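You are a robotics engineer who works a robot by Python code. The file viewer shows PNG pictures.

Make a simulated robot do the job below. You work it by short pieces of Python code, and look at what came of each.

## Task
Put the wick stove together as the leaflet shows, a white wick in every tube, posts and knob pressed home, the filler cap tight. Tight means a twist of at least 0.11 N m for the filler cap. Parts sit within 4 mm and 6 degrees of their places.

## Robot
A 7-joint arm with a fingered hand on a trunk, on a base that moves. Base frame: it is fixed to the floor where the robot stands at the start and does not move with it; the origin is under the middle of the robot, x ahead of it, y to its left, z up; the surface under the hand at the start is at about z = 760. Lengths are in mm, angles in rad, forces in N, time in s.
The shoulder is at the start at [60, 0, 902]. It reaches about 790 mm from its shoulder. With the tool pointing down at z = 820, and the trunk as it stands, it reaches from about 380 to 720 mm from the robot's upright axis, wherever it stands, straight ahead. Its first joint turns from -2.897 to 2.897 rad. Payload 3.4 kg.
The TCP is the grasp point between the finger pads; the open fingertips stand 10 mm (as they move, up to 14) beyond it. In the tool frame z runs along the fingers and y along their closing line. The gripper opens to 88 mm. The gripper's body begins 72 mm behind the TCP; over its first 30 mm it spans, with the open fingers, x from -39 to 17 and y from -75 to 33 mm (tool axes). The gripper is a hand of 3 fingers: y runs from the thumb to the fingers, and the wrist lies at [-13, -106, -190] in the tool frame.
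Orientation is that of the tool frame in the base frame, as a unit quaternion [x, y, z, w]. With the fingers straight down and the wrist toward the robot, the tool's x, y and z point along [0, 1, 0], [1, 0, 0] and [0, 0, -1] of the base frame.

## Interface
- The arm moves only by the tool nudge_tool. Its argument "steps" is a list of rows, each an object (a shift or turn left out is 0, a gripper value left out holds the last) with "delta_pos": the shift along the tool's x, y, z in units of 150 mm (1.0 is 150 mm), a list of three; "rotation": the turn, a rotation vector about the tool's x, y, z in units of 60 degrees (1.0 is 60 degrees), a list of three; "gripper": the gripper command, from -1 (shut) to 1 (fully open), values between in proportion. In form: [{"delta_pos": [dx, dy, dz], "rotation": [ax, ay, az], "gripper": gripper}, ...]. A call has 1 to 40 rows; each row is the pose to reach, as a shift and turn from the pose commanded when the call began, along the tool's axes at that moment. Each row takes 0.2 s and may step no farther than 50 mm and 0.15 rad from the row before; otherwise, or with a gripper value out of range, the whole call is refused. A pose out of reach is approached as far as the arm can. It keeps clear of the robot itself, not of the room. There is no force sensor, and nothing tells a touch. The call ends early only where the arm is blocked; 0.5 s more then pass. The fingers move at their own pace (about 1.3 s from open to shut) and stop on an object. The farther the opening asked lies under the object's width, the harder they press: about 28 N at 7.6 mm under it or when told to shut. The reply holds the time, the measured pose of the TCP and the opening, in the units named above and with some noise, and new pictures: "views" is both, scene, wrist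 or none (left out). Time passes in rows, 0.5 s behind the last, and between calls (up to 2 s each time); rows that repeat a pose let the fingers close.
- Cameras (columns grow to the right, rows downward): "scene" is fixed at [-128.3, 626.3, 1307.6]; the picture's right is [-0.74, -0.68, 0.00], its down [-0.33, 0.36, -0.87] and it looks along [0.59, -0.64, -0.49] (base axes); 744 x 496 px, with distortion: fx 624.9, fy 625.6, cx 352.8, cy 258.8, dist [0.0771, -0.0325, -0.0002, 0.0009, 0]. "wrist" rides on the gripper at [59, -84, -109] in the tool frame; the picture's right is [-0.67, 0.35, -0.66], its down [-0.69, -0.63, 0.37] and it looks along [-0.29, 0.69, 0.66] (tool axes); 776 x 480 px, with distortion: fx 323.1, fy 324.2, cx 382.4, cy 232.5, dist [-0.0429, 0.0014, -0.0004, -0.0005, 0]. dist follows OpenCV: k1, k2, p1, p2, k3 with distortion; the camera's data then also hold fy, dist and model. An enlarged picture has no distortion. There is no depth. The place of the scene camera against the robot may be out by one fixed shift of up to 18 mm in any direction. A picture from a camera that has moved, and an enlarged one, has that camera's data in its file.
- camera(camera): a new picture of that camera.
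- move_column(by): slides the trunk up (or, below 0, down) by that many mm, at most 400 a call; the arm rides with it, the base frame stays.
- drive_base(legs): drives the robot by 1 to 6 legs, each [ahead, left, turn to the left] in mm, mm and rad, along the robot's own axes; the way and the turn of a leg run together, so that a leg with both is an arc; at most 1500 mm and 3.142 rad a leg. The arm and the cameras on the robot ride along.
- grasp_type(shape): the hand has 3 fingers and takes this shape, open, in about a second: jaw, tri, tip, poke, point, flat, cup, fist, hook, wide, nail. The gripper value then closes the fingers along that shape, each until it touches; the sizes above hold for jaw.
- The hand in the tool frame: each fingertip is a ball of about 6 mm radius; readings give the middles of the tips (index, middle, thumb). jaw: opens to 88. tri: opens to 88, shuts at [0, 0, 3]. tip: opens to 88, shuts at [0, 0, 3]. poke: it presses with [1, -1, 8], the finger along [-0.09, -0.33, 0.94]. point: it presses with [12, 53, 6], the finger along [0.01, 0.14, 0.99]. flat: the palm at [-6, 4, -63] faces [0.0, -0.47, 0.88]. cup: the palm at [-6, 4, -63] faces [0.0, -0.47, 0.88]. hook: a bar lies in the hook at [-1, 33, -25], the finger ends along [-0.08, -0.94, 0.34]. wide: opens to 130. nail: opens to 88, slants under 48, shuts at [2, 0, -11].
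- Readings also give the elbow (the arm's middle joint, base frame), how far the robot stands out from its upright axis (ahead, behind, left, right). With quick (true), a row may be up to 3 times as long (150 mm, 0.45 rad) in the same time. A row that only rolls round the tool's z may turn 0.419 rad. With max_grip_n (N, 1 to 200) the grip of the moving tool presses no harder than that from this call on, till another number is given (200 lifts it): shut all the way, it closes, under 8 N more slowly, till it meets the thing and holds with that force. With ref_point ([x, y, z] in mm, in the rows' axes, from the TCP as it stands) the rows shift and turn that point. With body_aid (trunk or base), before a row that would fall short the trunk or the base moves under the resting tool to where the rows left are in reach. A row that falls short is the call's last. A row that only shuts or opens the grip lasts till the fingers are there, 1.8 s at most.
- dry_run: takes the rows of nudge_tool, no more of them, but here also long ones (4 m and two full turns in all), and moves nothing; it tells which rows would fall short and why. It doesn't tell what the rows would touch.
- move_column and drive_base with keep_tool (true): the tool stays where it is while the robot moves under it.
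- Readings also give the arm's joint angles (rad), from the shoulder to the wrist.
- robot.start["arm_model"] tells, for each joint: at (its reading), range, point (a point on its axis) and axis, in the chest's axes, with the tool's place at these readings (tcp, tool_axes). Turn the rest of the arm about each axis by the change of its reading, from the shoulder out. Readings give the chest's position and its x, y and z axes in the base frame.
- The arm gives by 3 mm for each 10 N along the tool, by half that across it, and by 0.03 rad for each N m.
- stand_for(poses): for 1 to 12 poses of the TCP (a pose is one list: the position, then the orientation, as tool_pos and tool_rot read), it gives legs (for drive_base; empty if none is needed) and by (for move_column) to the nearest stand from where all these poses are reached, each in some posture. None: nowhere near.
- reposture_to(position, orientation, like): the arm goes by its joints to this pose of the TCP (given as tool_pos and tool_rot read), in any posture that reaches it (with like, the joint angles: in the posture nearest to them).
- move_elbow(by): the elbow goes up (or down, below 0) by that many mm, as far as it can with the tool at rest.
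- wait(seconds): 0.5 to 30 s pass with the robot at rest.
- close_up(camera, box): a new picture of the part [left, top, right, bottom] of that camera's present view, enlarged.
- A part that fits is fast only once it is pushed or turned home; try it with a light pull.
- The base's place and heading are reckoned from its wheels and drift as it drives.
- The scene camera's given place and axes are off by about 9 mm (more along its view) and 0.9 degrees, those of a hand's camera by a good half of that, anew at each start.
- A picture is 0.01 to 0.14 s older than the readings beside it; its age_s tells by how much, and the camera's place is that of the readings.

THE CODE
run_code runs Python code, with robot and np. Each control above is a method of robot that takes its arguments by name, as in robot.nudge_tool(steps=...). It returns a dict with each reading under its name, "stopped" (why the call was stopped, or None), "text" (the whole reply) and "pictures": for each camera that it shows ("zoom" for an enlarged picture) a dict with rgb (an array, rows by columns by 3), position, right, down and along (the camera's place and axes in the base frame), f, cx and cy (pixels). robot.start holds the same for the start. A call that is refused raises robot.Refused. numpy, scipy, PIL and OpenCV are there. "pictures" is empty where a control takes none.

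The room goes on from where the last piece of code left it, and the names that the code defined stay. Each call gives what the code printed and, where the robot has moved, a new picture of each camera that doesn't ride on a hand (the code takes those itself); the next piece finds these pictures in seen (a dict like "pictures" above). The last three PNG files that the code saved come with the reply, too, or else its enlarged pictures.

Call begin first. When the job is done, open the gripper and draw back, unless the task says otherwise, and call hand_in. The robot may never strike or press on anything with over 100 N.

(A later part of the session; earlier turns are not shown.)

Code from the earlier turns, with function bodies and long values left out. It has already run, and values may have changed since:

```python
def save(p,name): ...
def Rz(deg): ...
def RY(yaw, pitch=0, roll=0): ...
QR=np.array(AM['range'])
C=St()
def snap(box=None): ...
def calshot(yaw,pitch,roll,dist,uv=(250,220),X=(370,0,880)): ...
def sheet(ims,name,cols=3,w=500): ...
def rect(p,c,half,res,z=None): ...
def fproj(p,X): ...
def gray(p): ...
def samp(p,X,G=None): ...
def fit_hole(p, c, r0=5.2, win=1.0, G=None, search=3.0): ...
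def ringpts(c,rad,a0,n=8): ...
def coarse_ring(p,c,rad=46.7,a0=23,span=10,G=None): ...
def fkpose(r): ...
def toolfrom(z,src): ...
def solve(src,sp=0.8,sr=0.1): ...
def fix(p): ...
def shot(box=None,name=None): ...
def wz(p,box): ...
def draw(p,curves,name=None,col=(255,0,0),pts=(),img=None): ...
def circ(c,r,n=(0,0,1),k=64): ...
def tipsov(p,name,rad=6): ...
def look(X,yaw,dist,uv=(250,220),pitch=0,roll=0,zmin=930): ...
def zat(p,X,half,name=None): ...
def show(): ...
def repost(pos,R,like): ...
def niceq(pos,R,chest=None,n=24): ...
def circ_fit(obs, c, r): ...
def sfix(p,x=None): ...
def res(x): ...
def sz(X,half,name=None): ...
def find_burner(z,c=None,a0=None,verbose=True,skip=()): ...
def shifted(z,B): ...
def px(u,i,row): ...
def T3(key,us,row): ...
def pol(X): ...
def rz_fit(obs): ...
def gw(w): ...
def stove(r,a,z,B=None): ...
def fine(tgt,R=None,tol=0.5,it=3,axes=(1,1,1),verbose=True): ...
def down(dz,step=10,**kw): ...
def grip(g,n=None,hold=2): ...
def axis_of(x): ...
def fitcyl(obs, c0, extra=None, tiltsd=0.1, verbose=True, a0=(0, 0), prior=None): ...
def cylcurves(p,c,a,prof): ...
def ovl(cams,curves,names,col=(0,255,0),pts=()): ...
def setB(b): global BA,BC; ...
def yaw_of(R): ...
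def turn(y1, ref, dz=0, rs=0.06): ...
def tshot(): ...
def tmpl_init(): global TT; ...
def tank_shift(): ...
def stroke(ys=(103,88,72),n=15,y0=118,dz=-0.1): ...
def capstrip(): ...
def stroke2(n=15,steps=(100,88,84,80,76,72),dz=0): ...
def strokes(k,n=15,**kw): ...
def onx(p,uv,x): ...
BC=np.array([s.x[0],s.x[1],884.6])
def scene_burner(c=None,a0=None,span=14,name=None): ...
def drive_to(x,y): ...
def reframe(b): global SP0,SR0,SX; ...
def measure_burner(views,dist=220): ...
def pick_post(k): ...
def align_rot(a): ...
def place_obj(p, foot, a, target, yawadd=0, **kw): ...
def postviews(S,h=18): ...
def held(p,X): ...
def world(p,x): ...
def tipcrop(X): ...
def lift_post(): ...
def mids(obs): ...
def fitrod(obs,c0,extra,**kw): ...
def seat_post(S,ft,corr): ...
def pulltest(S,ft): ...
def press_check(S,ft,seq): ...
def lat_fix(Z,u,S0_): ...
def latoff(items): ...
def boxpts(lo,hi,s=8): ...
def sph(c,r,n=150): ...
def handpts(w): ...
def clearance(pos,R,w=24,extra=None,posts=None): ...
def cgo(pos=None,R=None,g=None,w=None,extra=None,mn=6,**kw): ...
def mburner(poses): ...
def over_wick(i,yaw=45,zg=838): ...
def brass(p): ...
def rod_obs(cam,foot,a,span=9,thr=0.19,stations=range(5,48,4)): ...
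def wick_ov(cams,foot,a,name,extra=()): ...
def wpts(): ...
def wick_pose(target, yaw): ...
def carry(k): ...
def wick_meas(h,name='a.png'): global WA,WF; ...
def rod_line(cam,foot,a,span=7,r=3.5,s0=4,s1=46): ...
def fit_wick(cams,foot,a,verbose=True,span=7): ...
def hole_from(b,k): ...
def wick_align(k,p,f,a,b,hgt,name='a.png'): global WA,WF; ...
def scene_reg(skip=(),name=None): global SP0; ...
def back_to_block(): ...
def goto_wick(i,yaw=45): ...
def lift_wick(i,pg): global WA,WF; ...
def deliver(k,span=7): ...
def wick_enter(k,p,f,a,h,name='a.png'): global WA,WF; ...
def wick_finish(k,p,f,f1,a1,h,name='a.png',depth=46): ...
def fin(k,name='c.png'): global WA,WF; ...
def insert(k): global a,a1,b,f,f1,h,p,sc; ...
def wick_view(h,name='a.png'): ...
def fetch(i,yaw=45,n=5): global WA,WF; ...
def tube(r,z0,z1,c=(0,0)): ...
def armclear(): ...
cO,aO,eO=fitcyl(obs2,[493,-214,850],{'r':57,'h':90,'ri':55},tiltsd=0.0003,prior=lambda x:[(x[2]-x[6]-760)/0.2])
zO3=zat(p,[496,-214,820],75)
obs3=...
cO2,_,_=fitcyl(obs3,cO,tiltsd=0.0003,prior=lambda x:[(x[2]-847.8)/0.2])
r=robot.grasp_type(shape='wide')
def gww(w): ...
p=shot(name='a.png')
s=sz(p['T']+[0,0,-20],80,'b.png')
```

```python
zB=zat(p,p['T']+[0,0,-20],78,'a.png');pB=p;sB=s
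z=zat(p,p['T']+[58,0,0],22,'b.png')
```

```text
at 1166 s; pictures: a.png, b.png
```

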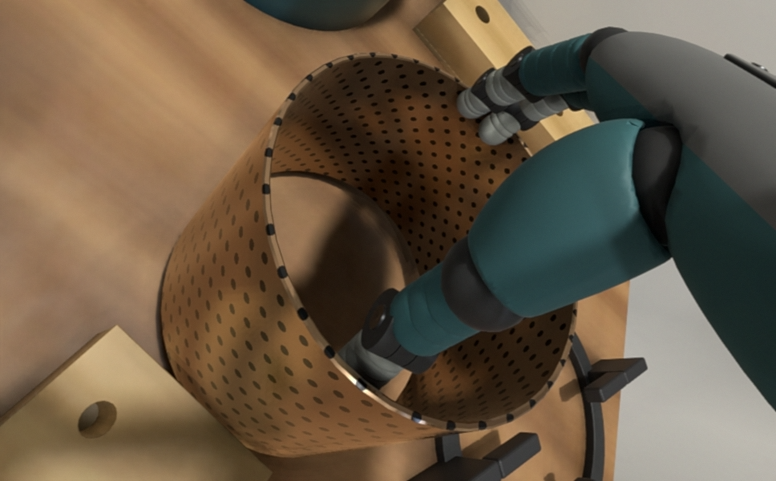

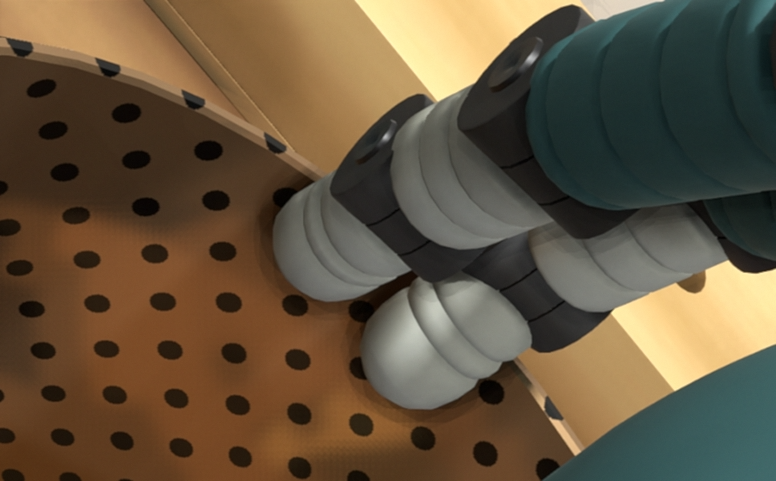

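```python
obs=[(zB,'c',0,58.3,[(262,187),(272,122),(292,88),(325,62),(365,52),(410,58),(450,77),(277,272),(325,356),(385,408),(450,431),(512,421),(555,385),(577,315)]),
(zB,'c',88,58.3,[(162,305),(170,365),(200,415),(250,452)]),(zB,'c',88,56.2,[(285,175),(330,182),(380,220),(405,270)]),
(sB,'c',0,58.3,[(300,126),(380,118),(420,118),(510,137),(550,175),(535,208),(440,244),(405,253)]),(sB,'s',0,58.3,[(552,250),(553,400)])]
c,a,e=fitcyl(obs,pB['T']+[4,0,5])
print(held(pB,c),held(pB,c-a*88))
for ft in C.last['fingertips']:
    X=world(pB,np.array(ft));v=X-c;print('depth',-(v@a),'radius',np.linalg.norm(v-a*(v@a)))
ovl([zB,sB],[circ(c,58.3,a),circ(c-88*a,58.3,a)],['a.png','b.png'])
```

```text
top [ 480.56 -219.1   862.22] tilt deg [6.88 3.29] {} rms mm 1.85 max 5.08
[-2.05  5.34 -1.42] [-6.88 -5.15 85.81]
depth -4.756737915288557 radius 48.63103380187877
depth -2.6744695920377026 radius 49.795452944021186
depth 10.02824341402464 radius 50.917315092062715
at 1166 s; pictures: a.png, b.png
```

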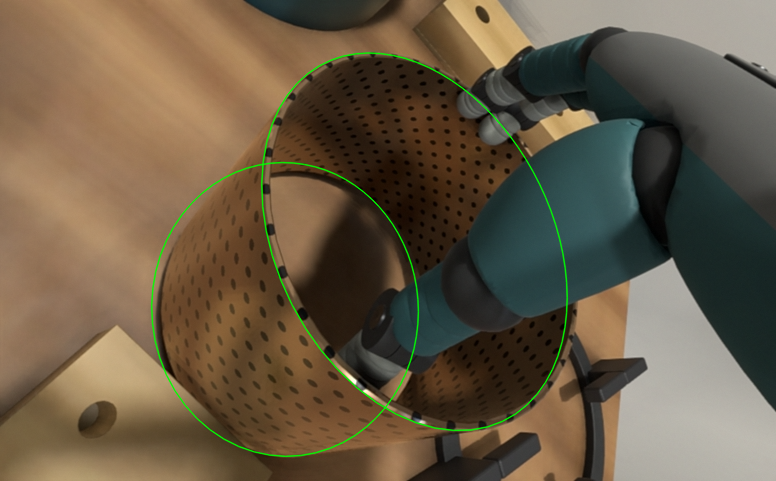

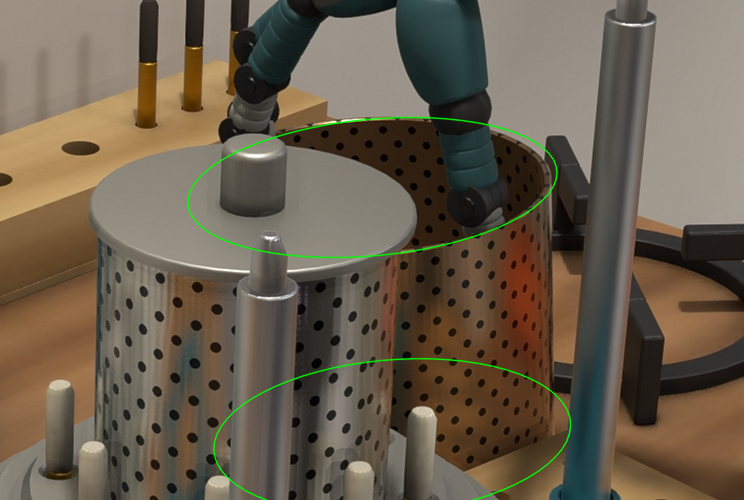

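```python
p=shot();zB2=zat(p,p['T']+[0,0,-20],78,'a.png');print(C.last['fingertips'],p['T'])
down(15,step=4)
p=shot();zB3=zat(p,p['T']+[0,0,-20],78,'b.png');print(C.last['fingertips'],p['T'])
```

```text
[[5.5, 53.6, 0.0], [-10.1, 54.1, 0.7], [-5.8, -46.7, 0.6]] [ 475.21 -217.05  860.78]
t 1169.7 pos [ 475.2 -217.   850.2] err [-0.72 -1.43  3.95] rerr [-0.24 -0.57 -0.16] w 89.6 q [ 0.6   0.79  0.22  1.38  0.34  0.41 -0.77] elb [ 111. -130. 1183.] chest 1021.4
[[5.5, 53.6, 0.0], [-8.6, 52.8, 0.3], [0.8, -47.2, 1.6]] [ 475.97 -216.98  850.49]
at 1172 s; pictures: scene, a.png, b.png
```

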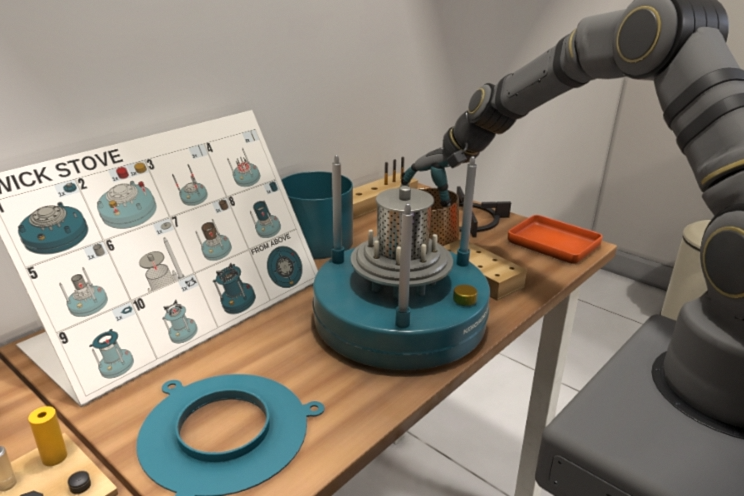

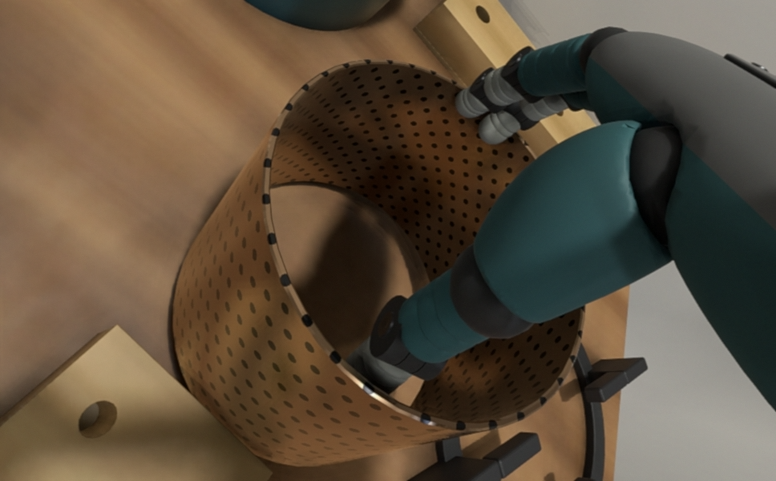

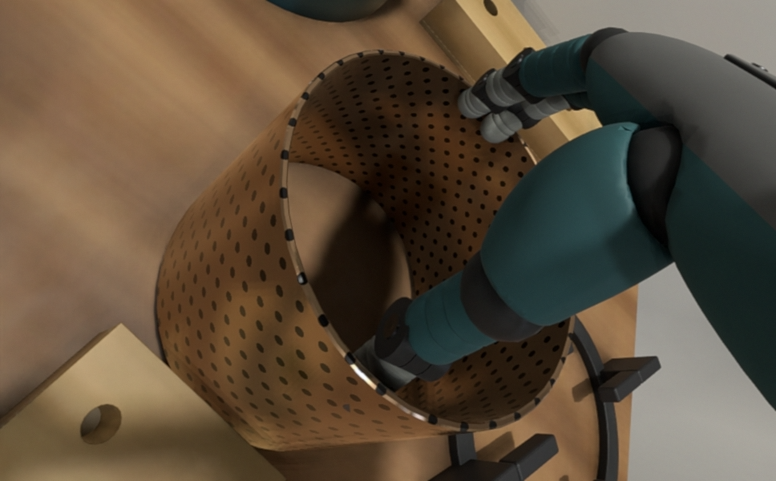

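```python
for w in (90,84,74):
    print(w,end=' ');grip(gww(w),None,1)
robot.wait(seconds=1)
down(-30,step=8)
p=shot();zO4=zat(p,[480,-217,820],78);save(zO4,'a.png');s=sz([480,-217,840],80,'b.png')
```

```text
90 grip w 85.3 [[4.9, 49.1, 0.8], [-10.2, 49.9, 2.1], [0.0, -46.0, 1.8]]
84 grip w 80.0 [[5.3, 48.1, 3.1], [-8.2, 48.0, 3.7], [0.0, -46.9, 2.1]]
74 grip w 74.9 [[4.2, 41.9, 3.0], [-9.1, 42.6, 2.9], [-0.4, -42.7, 2.9]]
t 1176.6 pos [ 474.9 -214.9  876.3] err [-1.02  0.67  0.05] rerr [0. 0. 0.] w 73.7 q [ 0.58  0.74  0.19  1.37  0.33  0.48 -0.72] elb [ 100. -123. 1192.] chest 1022.8
at 1177 s; pictures: scene, a.png, b.png
```

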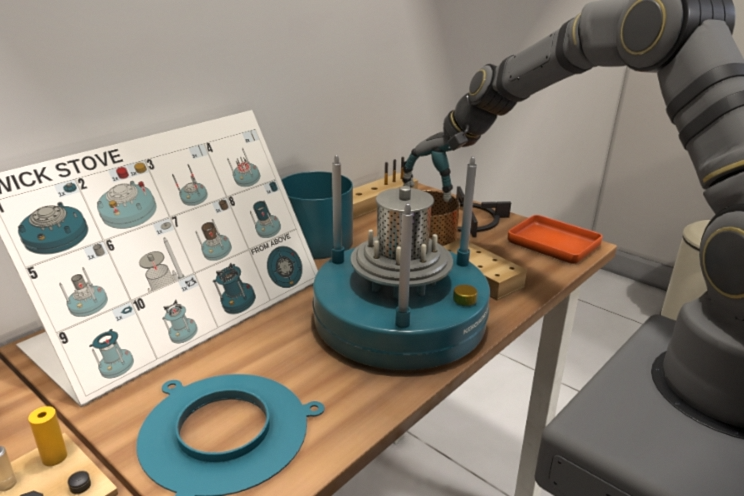

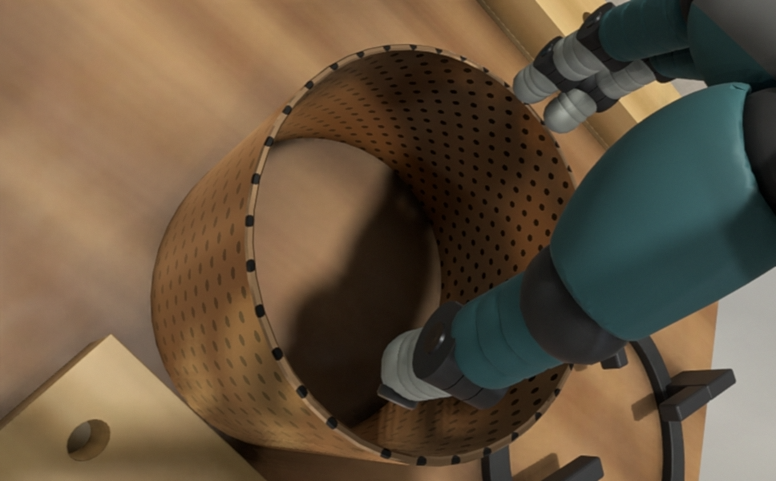

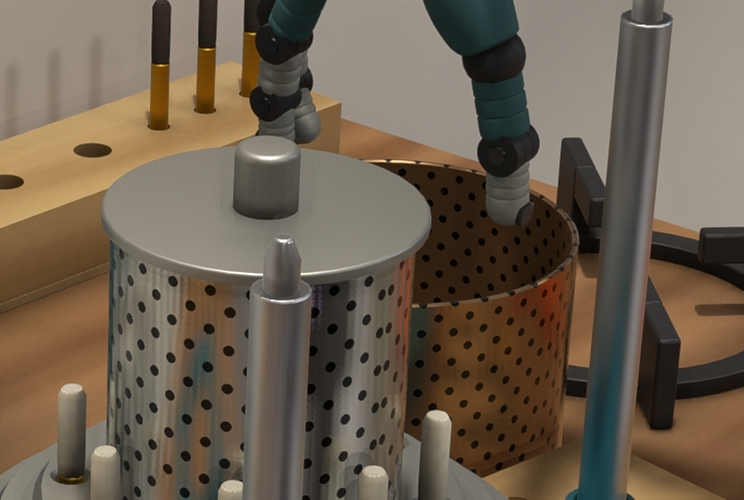

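```python
obs3=[(zO4,'c',0,58.4,[(244,235),(262,142),(310,80),(390,44),(460,57),(510,88),(570,170),(255,312),(298,396),(385,460),(455,465),(515,440),(560,392)]),
(zO4,'c',88,58.4,[(151,300),(168,220),(165,365),(215,430)]),(zO4,'c',88,56.2,[(290,139),(340,142),(400,178),(435,240),(441,290)])]
cO2,_,_=fitcyl(obs3,cO2,tiltsd=0.0003,prior=lambda x:[(x[2]-847.8)/0.2])
r=robot.grasp_type(shape='tri');C.last=r;print(r['fingertips'])
grip(gw(72),None,2)
p=fine([cO2[0],cO2[1],862])
down(p['T'][2]-841.5,step=6)
p=shot();print(p['T'])
for w in (80,88):
    print(w,end=' ');grip(gw(w),None,3)
p=shot();print(p['T']);z0=zat(p,p['T']+[0,0,-20],78)
down(-15,step=4)
ims=[z0['rgb']]
for i in range(3):
    p=shot();z=zat(p,p['T']+[0,0,-20],78);ims.append(z['rgb']);print(p['T'],p['r']['fingertips'],p['r']['t'])
    if i<2:robot.wait(seconds=3)
sheet(ims,'a.png',2,640)
```

```text
top [ 478.05 -221.21  847.49] tilt deg [ 0.02 -0.  ] {} rms mm 0.41 max 0.93
[[6.6, 48.9, 2.0], [-7.2, 49.4, 3.3], [0.1, -49.3, 0.6]]
grip w 70.4 [[6.7, 41.7, 3.0], [-7.7, 41.8, 2.7], [0.2, -43.6, 2.1]]
fine 3 T [ 478.21 -220.99  861.88] e [-0.16 -0.21  0.12] off [0.71 0.36 1.39] tilt [-0.05 -0.03  0.07]
t 1184.3 pos [ 476.5 -221.4  841. ] err [-1.01 -0.05  0.89] rerr [0. 0. 0.] w 70.2 q [ 0.61  0.83  0.22  1.35  0.34  0.42 -0.78] elb [ 112. -136. 1176.] chest 1022.8
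[ 476.58 -221.6   840.91]
80 grip w 78.4 [[8.7, 46.1, 3.2], [-7.1, 46.4, 2.9], [-0.1, -45.7, 1.9]]
88 grip w 73.8 [[7.7, 49.3, 1.9], [-7.8, 49.9, 2.9], [1.0, -42.1, 1.8]]
[ 477.07 -222.15  842.08]
t 1195.3 pos [ 477.8 -220.7  854.9] err [ 0.29  0.65 -0.21] rerr [-0.08 -0.08  0.  ] w 75.5 q [ 0.59  0.8   0.21  1.35  0.33  0.45 -0.75] elb [ 111. -128. 1181.] chest 1022.8
[ 477.47 -220.59  855.38] [[7.7, 49.3, 1.9], [-6.8, 49.8, 3.3], [-0.6, -50.2, 1.3]] 1196.3
[ 477.53 -220.53  855.45] [[7.7, 49.3, 1.9], [-7.1, 49.5, 3.5], [0.9, -49.6, 1.9]] 1200.7
[ 477.72 -221.09  855.7 ] [[7.7, 49.3, 1.9], [-7.0, 48.4, 3.9], [2.0, -49.8, 1.3]] 1204.6
at 1205 s; pictures: scene, a.png
```

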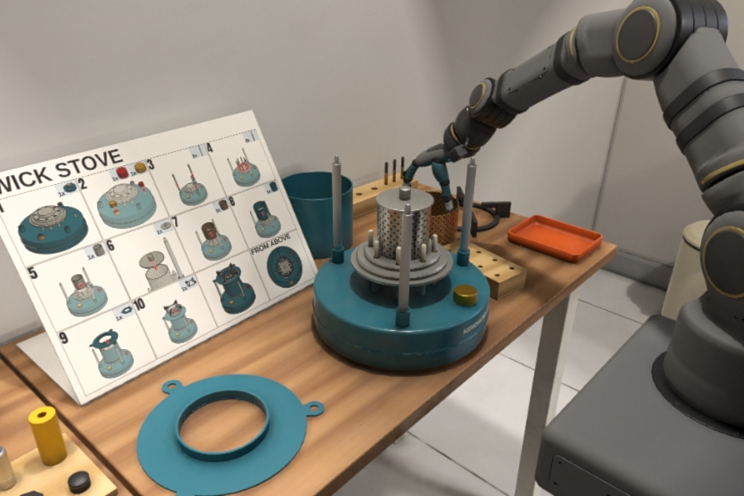

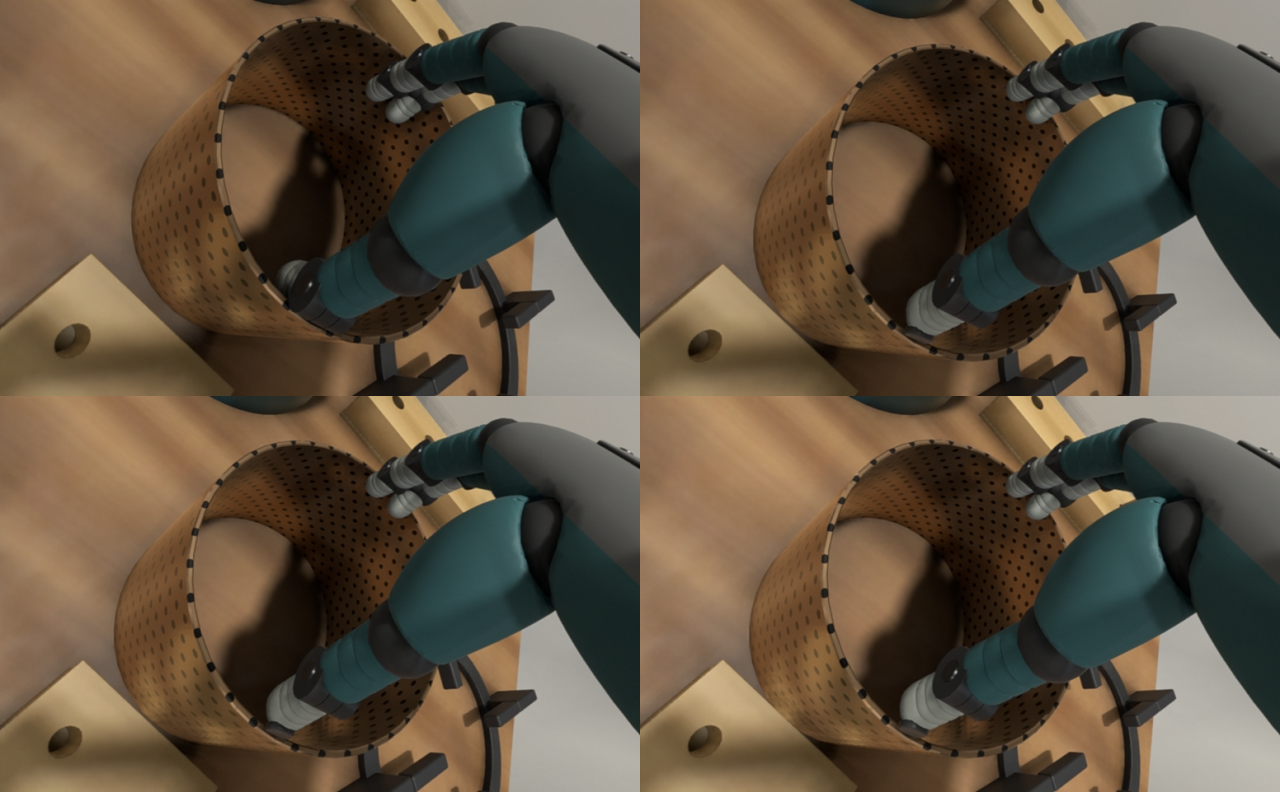

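```python
grip(gw(60),None,2)
down(-25,step=8)
p=shot();zO5=zat(p,[480,-220,820],78);save(zO5,'a.png')
draw(zO5,[circ(cO2,58.4),circ(cO2-[0,0,88],58.4)],'b.png',(0,255,0))
print(QR)
for pit in (-5,-10,-20,-30):
    for z in (958,1000,1105):
        R=RY(10,pit);tp=np.array([BC[0],BC[1],z])-57.3*Rz(10)@[1,0,0]
        q=niceq(tp,R,n=8);print(pit,z,q,round(clearance(tp,R,10),1))
```

```text
grip w 63.8 [[8.2, 36.4, 3.1], [-6.4, 34.9, 3.0], [0.7, -40.4, 3.2]]
t 1207.1 pos [ 478.9 -221.8  880.5] err [ 1.39 -0.45  0.39] rerr [-0.16  0.    0.16] w 58.7 q [ 0.58  0.75  0.19  1.33  0.32  0.51 -0.72] elb [ 103. -124. 1189.] chest 1022.8
[[-2.86  2.86]
 [-1.47  2.06]
 [-2.57  2.57]
 [ 0.03  2.57]
 [-2.86  2.86]
 [-2.01  2.01]
 [-3.    3.  ]]
-5 958 [-0.08 -0.22 -0.17  2.39  0.51  0.3  -0.72] 57.9
-5 1000 [-0.01 -0.3  -0.1   2.31  0.36  0.44 -0.54] 71.5
-5 1105 [ 0.06 -0.36 -0.03  2.02  0.24  0.78 -0.38] 118.3
-10 958 [ 0.26 -0.26  0.13  2.46  1.09  0.28 -1.26] 58.1
-10 1000 [-0.02 -0.34 -0.12  2.38  0.52  0.34 -0.71] 71.6
-10 1105 [ 0.08 -0.42 -0.03  2.1   0.31  0.68 -0.45] 117.4
-20 958 None 59.2
-20 1000 None 71.8
-20 1105 [-0.04 -0.53 -0.14  2.26  0.4   0.47 -0.56] 114.9
-30 958 None 61.0
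-30 1000 None 71.9
-30 1105 [-0.32 -0.66 -0.36  2.41  0.22  0.21 -0.47] 112.9
at 1208 s; pictures: scene, a.png, b.png
```

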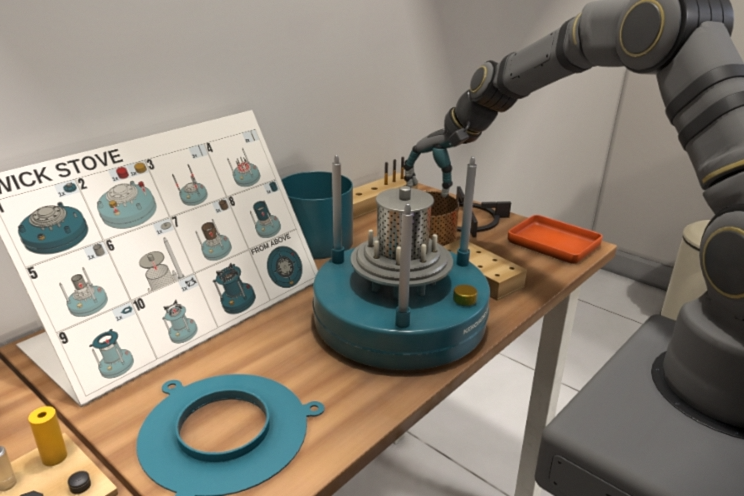

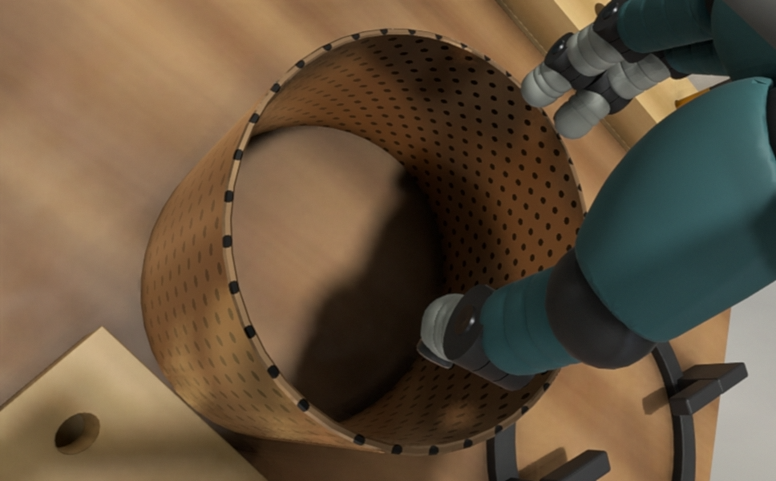

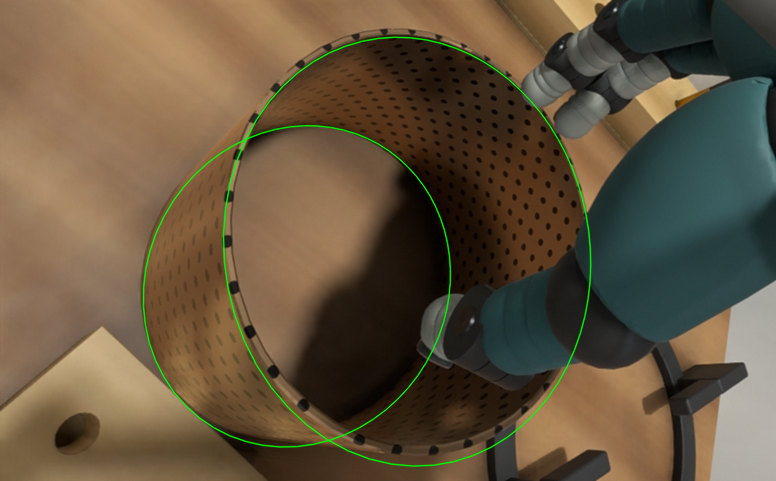

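```python
obs3=[(zO5,'c',0,58.4,[(222,240),(233,152),(272,86),(327,44),(385,28),(455,42),(510,75),(565,145),(229,290),(270,375),(358,444),(432,455),(498,435),(545,385)]),
(zO5,'c',88,58.4,[(141,290),(160,208),(155,355),(205,420)]),(zO5,'c',88,56.2,[(265,132),(320,127),(380,150),(425,200),(443,270)])]
cO2,_,_=fitcyl(obs3,cO2,tiltsd=0.0003,prior=lambda x:[(x[2]-847.8)/0.2])
def wallpose(c,rm,yaw,pit,depth):
    R=RY(yaw,pit);u=Rz(yaw)@[1,0,0.];X=np.array(c)-rm*u-[0,0,depth]
    return X-R@[0,0,3.],R
tp,R=wallpose([cO2[0],cO2[1],847.8],57.3,10,-10,8)
cgo(tp+[0,0,35],R,gw(22));armclear()
p=fine(tp+[0,0,22])
down(22,step=6);p=shot(name='a.png');print(p['T']-tp);armclear()
z=zat(p,tp,35,'b.png');s=sz(tp,60,'c.png')
```

```text
top [ 479.35 -219.3   847.78] tilt deg [ 0.02 -0.  ] {} rms mm 0.57 max 1.47
t 1208.8 pos [ 423.4 -228.6  877.8] err [0.99 0.74 0.05] rerr [-0.14 -0.03  0.01] w 25.4 q [ 1.13  0.71  0.68  1.67  0.53  0.35 -1.34] elb [  33. -179. 1202.] chest 1022.8
arm axis to posts [269, 337, 144]
fine 3 T [ 422.34 -228.7   865.28] e [ 0.07 -0.63 -0.52] off [-0.77  0.39  1.2 ] tilt [ 0.   -0.04 -0.13]
t 1213.9 pos [ 422.9 -229.8  841.9] err [-0.21 -0.7  -0.18] rerr [ 0.02 -0.02  0.02] w 23.1 q [ 1.15  0.81  0.7   1.67  0.52  0.28 -1.4 ] elb [  40. -196. 1182.] chest 1022.8
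[ 0.14 -0.36 -0.11]
arm axis to posts [271, 336, 145]
at 1214 s; pictures: scene, a.png, b.png, c.png
```

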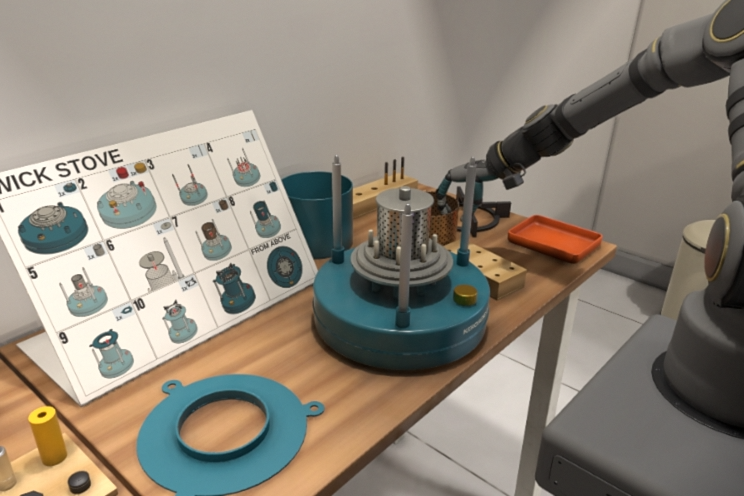

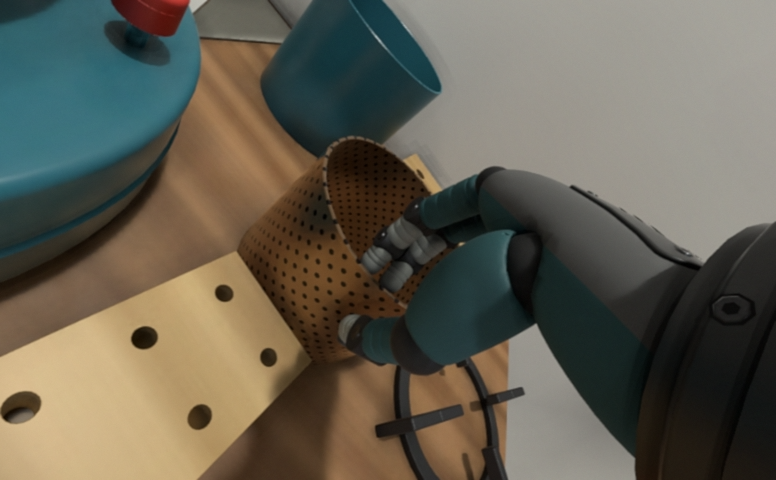

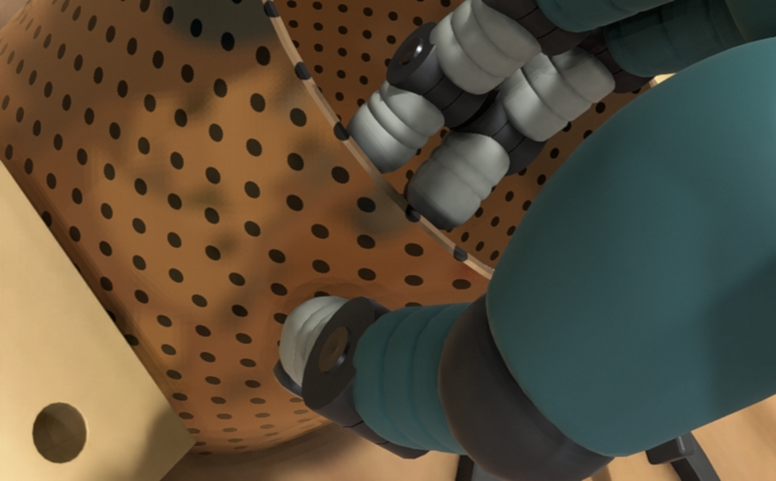

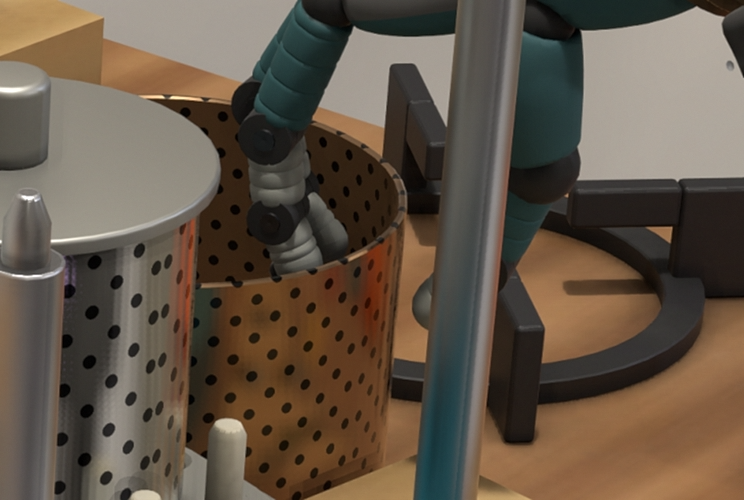

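```python
grip(-1,25,3)
p=shot();print(p['T']-C.pos);z0=zat(p,p['T']+[45,8,-30],70)
down(-20,step=4)
ims=[z0['rgb']]
for i in range(3):
    p=shot();z=zat(p,p['T']+[45,8,-30],70);ims.append(z['rgb']);print(p['T']-C.pos,p['r']['fingertips'],p['r']['t'])
    if i<2:robot.wait(seconds=3)
sheet(ims,'a.png',2,640);s=sz(p['T']+[40,0,-20],80,'b.png');save(z,'c.png');zB=z;pB=p;sB=s
```

```text
grip w 0.1 [[6.4, 2.6, 3.3], [-7.4, 2.6, 2.8], [0.2, -5.8, 2.2]]
[-0.46 -0.67  0.38]
t 1218.5 pos [ 421.7 -227.7  862.2] err [-1.41  1.4   0.12] rerr [-0.07  0.05  0.02] w 0.1 q [ 1.14  0.75  0.69  1.68  0.53  0.32 -1.36] elb [  37. -189. 1193.] chest 1022.7
[-0.68  1.2   0.45] [[6.4, 2.6, 3.3], [-7.4, 2.6, 2.8], [-0.6, -4.7, 1.1]] 1219.0
[-0.67  1.17  0.44] [[6.4, 2.6, 3.3], [-7.5, 2.9, 3.6], [-0.6, -4.7, 1.1]] 1222.5
[-0.68  1.21  0.44] [[6.4, 2.6, 3.3], [-6.9, 1.7, 3.2], [0.2, -4.8, 0.8]] 1226.0
at 1226 s; pictures: scene, a.png, b.png, c.png
```

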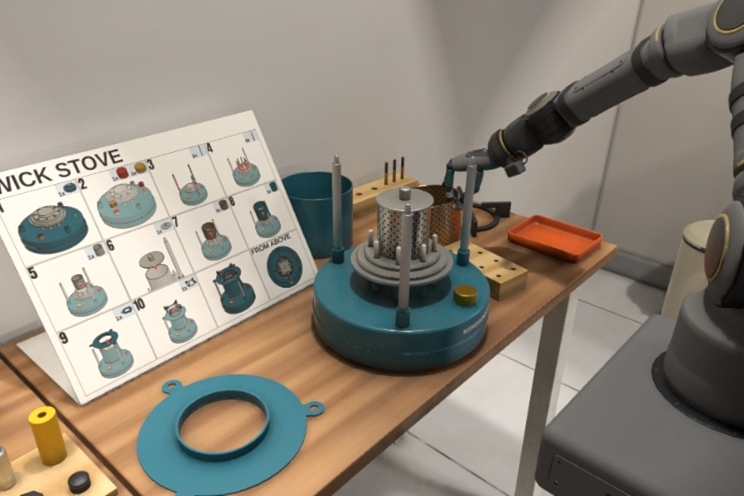

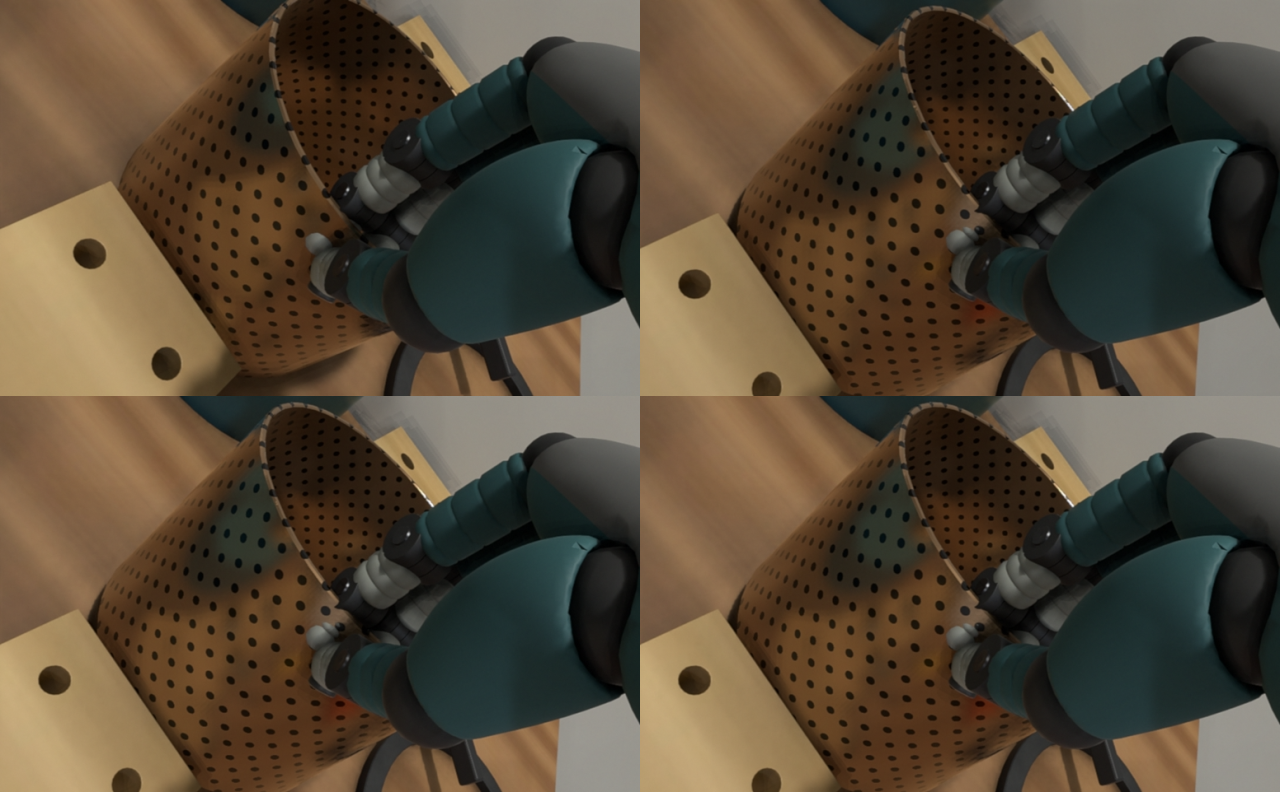

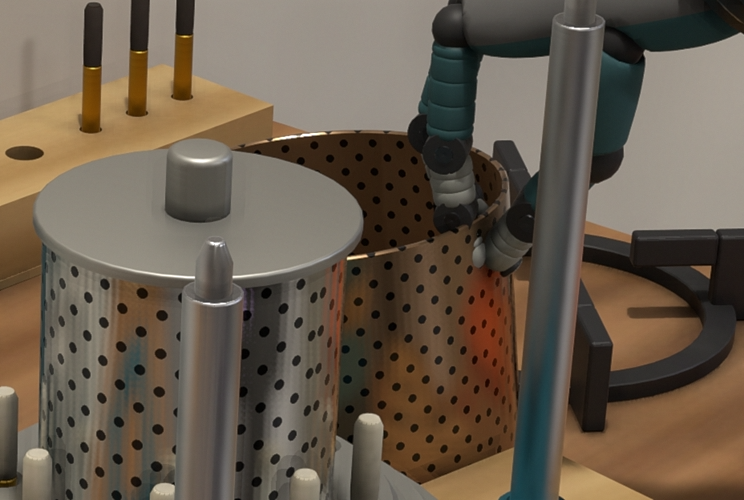

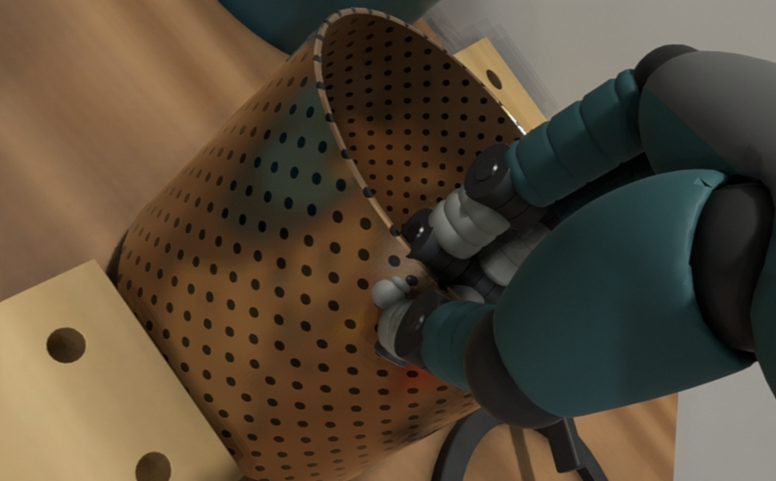

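```python
cgo(C.pos+[5,1,45],step=8,verbose=False)
cgo([430,-225,1010],step=15)
p=shot();X=p['T']+[50,9,-40];zB=zat(p,X,75,'a.png');sB=sz(X,80,'b.png');pB=p;print(C.last['fingertips'])
```

```text
t 1229.8 pos [ 429.5 -224.3 1009.9] err [-0.5  0.7 -0.1] rerr [-0.15  0.13  0.01] w 0.1 q [ 1.03  0.46  0.58  1.51  0.46  0.66 -1.03] elb [  21. -128. 1245.] chest 1022.7
[[6.4, 2.6, 3.3], [-6.9, 2.9, 3.3], [0.2, -4.8, 0.8]]
at 1230 s; pictures: scene, a.png, b.png
```

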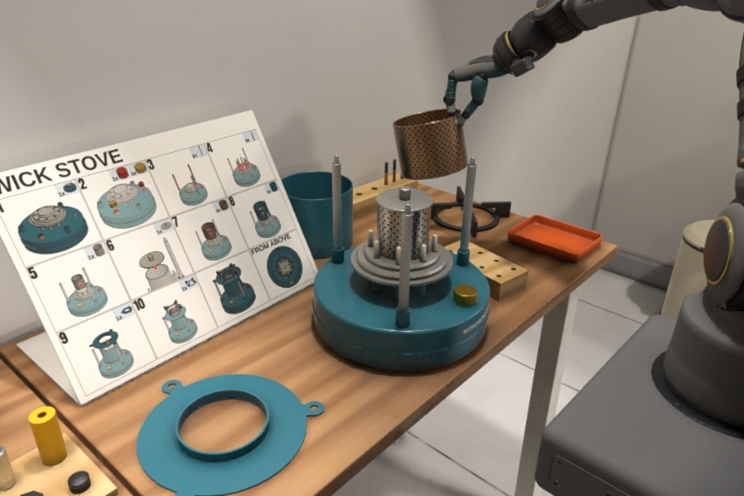

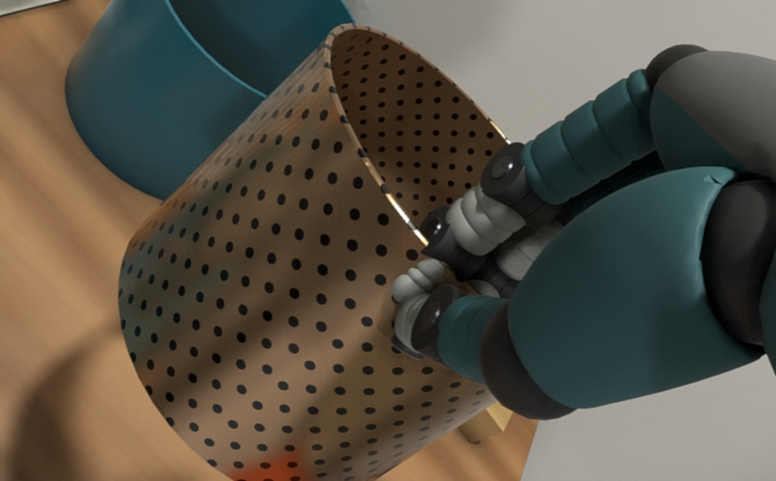

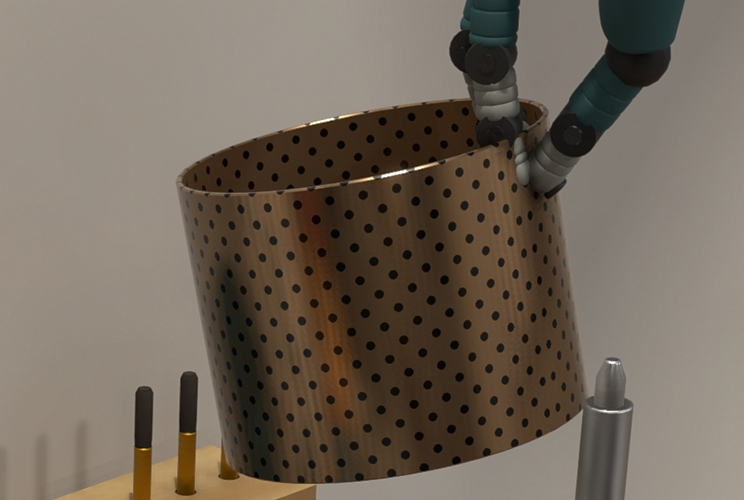

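```python
obs=[(zB,'c',0,58.3,[(324,45),(335,26),(352,23),(400,40),(450,80),(500,133),(330,95),(360,165),(405,228)]),
(zB,'c',88,58.3,[(118,292),(128,345),(160,412),(205,460)]),(zB,'s',0,58.3,[(270,96),(170,198),(400,463),(480,412)]),
(sB,'c',0,58.3,[(177,181),(210,153),(290,125),(380,105),(450,98),(535,101),(220,196),(300,193),(400,174),(470,154)]),(sB,'s',0,58.3,[(190,260),(218,420),(566,240),(583,370)]),
(sB,'c',88,58.3,[(250,478),(320,484),(420,475),(500,453),(560,426)])]
c,a,e=fitcyl(obs,pB['T']+[55,9,-8],a0=(0.2,0),tiltsd=0.3)
print(held(pB,c),held(pB,c-a*88))
def tipsinfo(p,c,a):
    for ft in p['r']['fingertips']:
        X=world(p,np.array(ft));v=X-c;print('depth %.1f radius %.1f'%(-(v@a),np.linalg.norm(v-a*(v@a))))
tipsinfo(pB,c,a)
ovl([zB,sB],[circ(c,58.3,a),circ(c-88*a,58.3,a)],['a.png','b.png'])
s=sz(pB['T'],25,'c.png')
```

```text
top [ 486.72 -215.03 1002.94] tilt deg [13.19  2.79] {} rms mm 0.98 max 2.88
[-0.27 56.04 16.89] [-0.83 21.46 97.81]
depth 8.5 radius 54.9
depth 8.4 radius 54.6
depth 9.1 radius 62.3
at 1230 s; pictures: a.png, b.png, c.png
```

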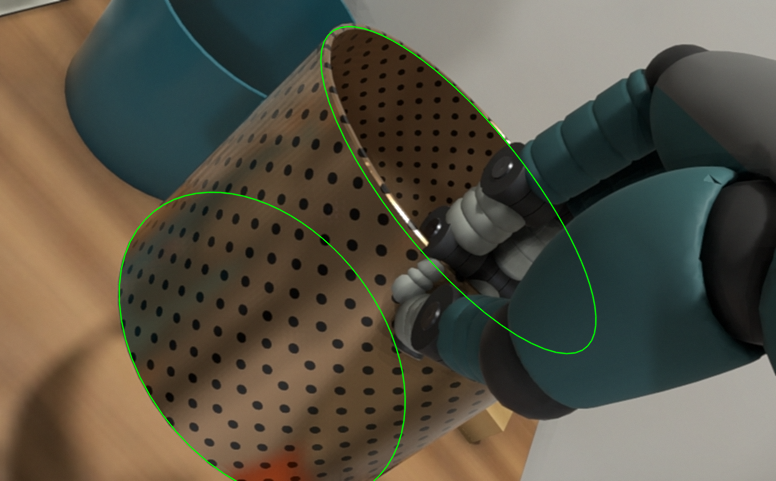

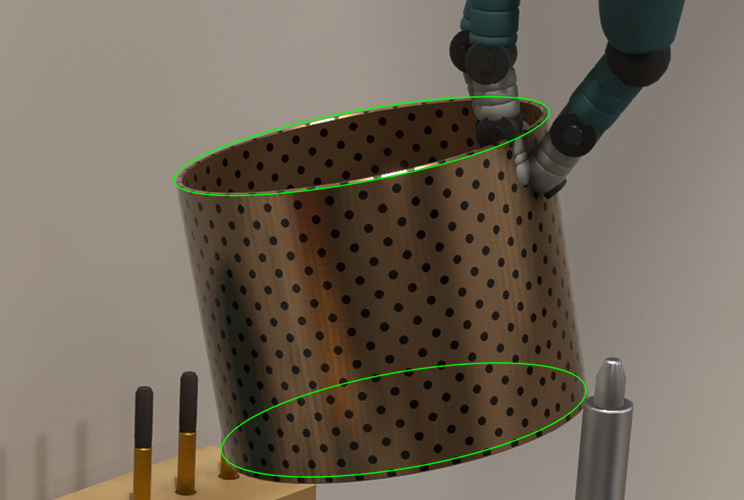

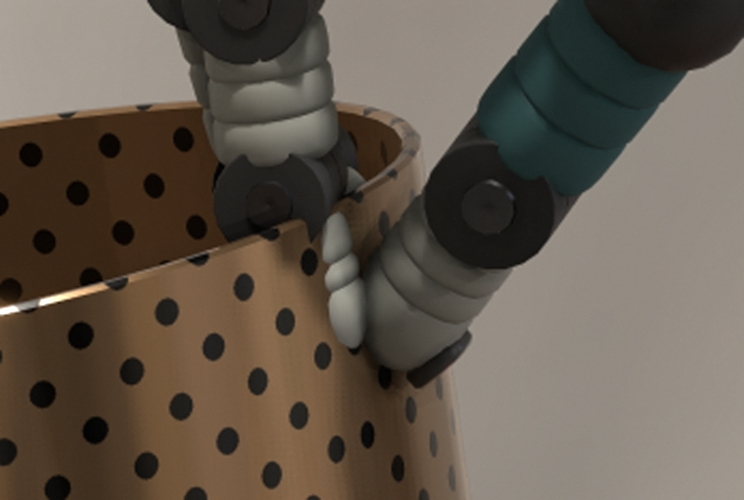

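```python
hB=held(pB,c-88*a);haB=pB['TR'].T@a
M=align_rot(a)
cgo(C.pos+[0,0,30],M@C.R,step=8,rstep=0.04)
ch=np.array(C.last['chest position'])
for cz in (1022,960,900):
  for yaw in (-20,-10,10,35):
    out=[]
    for z in (958,1000,1105):
        R=RY(yaw,-24);tp=np.array([BC[0],BC[1],z])-57.3*Rz(yaw)@[1,0,0]
        q=niceq(tp,R,chest=np.r_[ch[:2],cz],n=5);out.append(None if q is None else q.round(2).tolist())
    print(cz,yaw,round(clearance(tp-[0,0,147],R,10),1),out)
```

```text
t 1232.1 pos [ 429.3 -224.4 1040.7] err [-0.7  0.6  0.7] rerr [ 0.11 -0.13 -0.17] w 0.1 q [ 1.31  0.43  0.83  1.64  0.82  0.56 -1.4 ] elb [ -10. -137. 1250.] chest 1022.7
1022 -20 28.7 [None, None, [-0.09, -0.5, 0.23, 2.27, -0.89, 0.64, 1.23]]
1022 -10 44.6 [None, None, [0.04, -0.58, 0.19, 2.33, -0.53, 0.41, 0.73]]
1022 10 59.9 [None, None, [-0.08, -0.57, -0.18, 2.32, 0.45, 0.38, -0.63]]
1022 35 24.9 [[0.5, -0.02, 0.02, 2.37, 1.5, 0.89, -2.2], [0.53, -0.12, 0.05, 2.32, 1.38, 0.91, -2.0], [0.27, -0.27, -0.17, 2.1, 1.08, 0.98, -1.56]]
960 -20 28.7 [None, [-0.21, -0.45, 0.15, 2.38, -1.14, 0.62, 1.5], [-0.12, -0.49, 0.18, 2.07, -0.74, 0.78, 1.0]]
960 -10 44.6 [None, [0.43, -0.63, 0.49, 2.45, 0.02, 0.22, 0.3], [-0.06, -0.57, 0.11, 2.13, -0.46, 0.6, 0.6]]
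960 10 59.9 [None, [0.33, -0.53, 0.12, 2.44, 1.15, 0.41, -1.26], [-0.03, -0.56, -0.13, 2.12, 0.35, 0.57, -0.49]]
960 35 24.9 [[0.42, -0.16, -0.05, 2.29, 1.31, 0.92, -1.91], [0.41, -0.23, -0.06, 2.2, 1.21, 0.96, -1.73], [0.57, -0.28, 0.08, 1.91, 1.06, 1.14, -1.39]]
900 -20 28.7 [[-0.37, -0.46, 0.02, 2.34, -1.14, 0.7, 1.44], [-0.1, -0.5, 0.21, 2.22, -0.84, 0.68, 1.16], [-0.18, -0.45, 0.14, 1.85, -0.68, 0.93, 0.86]]
900 -10 44.6 [[0.06, -0.57, 0.21, 2.4, -0.64, 0.34, 0.86], [-0.01, -0.58, 0.15, 2.27, -0.52, 0.47, 0.7], [-0.03, -0.52, 0.12, 1.9, -0.35, 0.76, 0.46]]
900 10 59.9 [[-0.13, -0.56, -0.23, 2.39, 0.51, 0.3, -0.71], [-0.06, -0.57, -0.16, 2.27, 0.42, 0.43, -0.58], [-0.03, -0.51, -0.12, 1.89, 0.28, 0.74, -0.38]]
900 35 24.9 [[0.31, -0.25, -0.15, 2.16, 1.15, 0.96, -1.65], [0.57, -0.27, 0.08, 2.05, 1.13, 1.07, -1.53], [0.57, -0.25, 0.08, 1.68, 0.99, 1.24, -1.22]]
at 1232 s; pictures: scene
```

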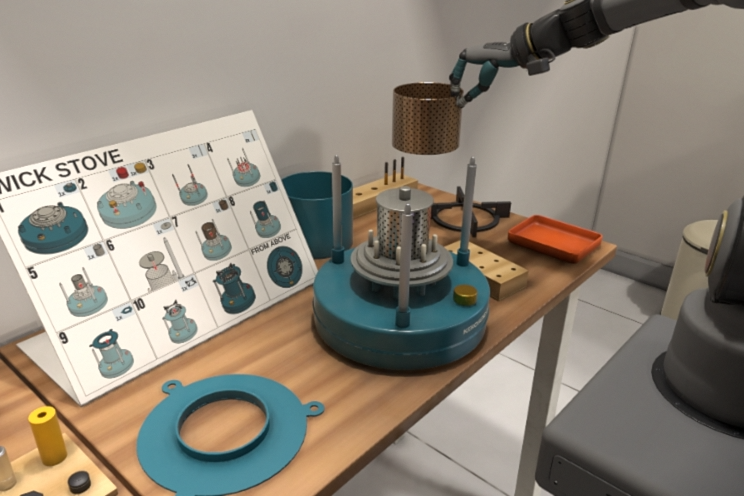

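```python
cgo([430,-225,1115],step=15,verbose=False)
r=robot.move_column(by=-70,keep_tool=True);C.last=r;print(r['stopped']);show()
def held_tube(hfoot,ha,r,h):
    return np.vstack([circ(hfoot+ha*t,r,ha,24) for t in np.linspace(0,h,7)])
EX=held_tube(hB,haB,58.4,88)
R=Rz(22)@C.R
tgt=np.array([BC[0],BC[1],1030])-R@hB
cgo(tgt,R,extra=EX,step=15,rstep=0.04);armclear()
cgo(C.pos-[0,0,45],extra=EX,step=10)
p=shot(name='c.png');X=world(p,hB)+[0,0,30];zB=zat(p,X,85,'a.png');sB=sz(X,85,'b.png');pB=p;print(C.last['fingertips'])
```

```text
None
t 1235.4 pos [ 429.7 -223.7 1116.9] err [-0.3  1.3  1.9] rerr [ 0.02 -0.06 -0.18] w 0.1 q [ 1.17  0.35  0.72  1.22  0.56  0.89 -0.93] elb [  -3. -115. 1191.] chest 952.8
t 1239.0 pos [ 309.9  -30.2 1113.7] err [0.83 0.92 2.28] rerr [-0.25  0.04  0.01] w 0.1 q [ 1.29 -0.4   0.62  1.87  1.25  1.32 -1.38] elb [ -70.   60. 1204.] chest 951.7
arm axis to posts [280, 236, 193]
t 1241.0 pos [ 308.4  -31.  1067.4] err [-0.67  0.12  0.98] rerr [-0.25  0.04  0.01] w 0.1 q [ 1.28 -0.42  0.64  2.02  1.3   1.26 -1.51] elb [ -73.   65. 1201.] chest 951.5
[[6.4, 2.6, 3.3], [-6.8, 1.9, 1.8], [0.4, -5.5, 1.5]]
at 1242 s; pictures: scene, c.png, a.png, b.png
```

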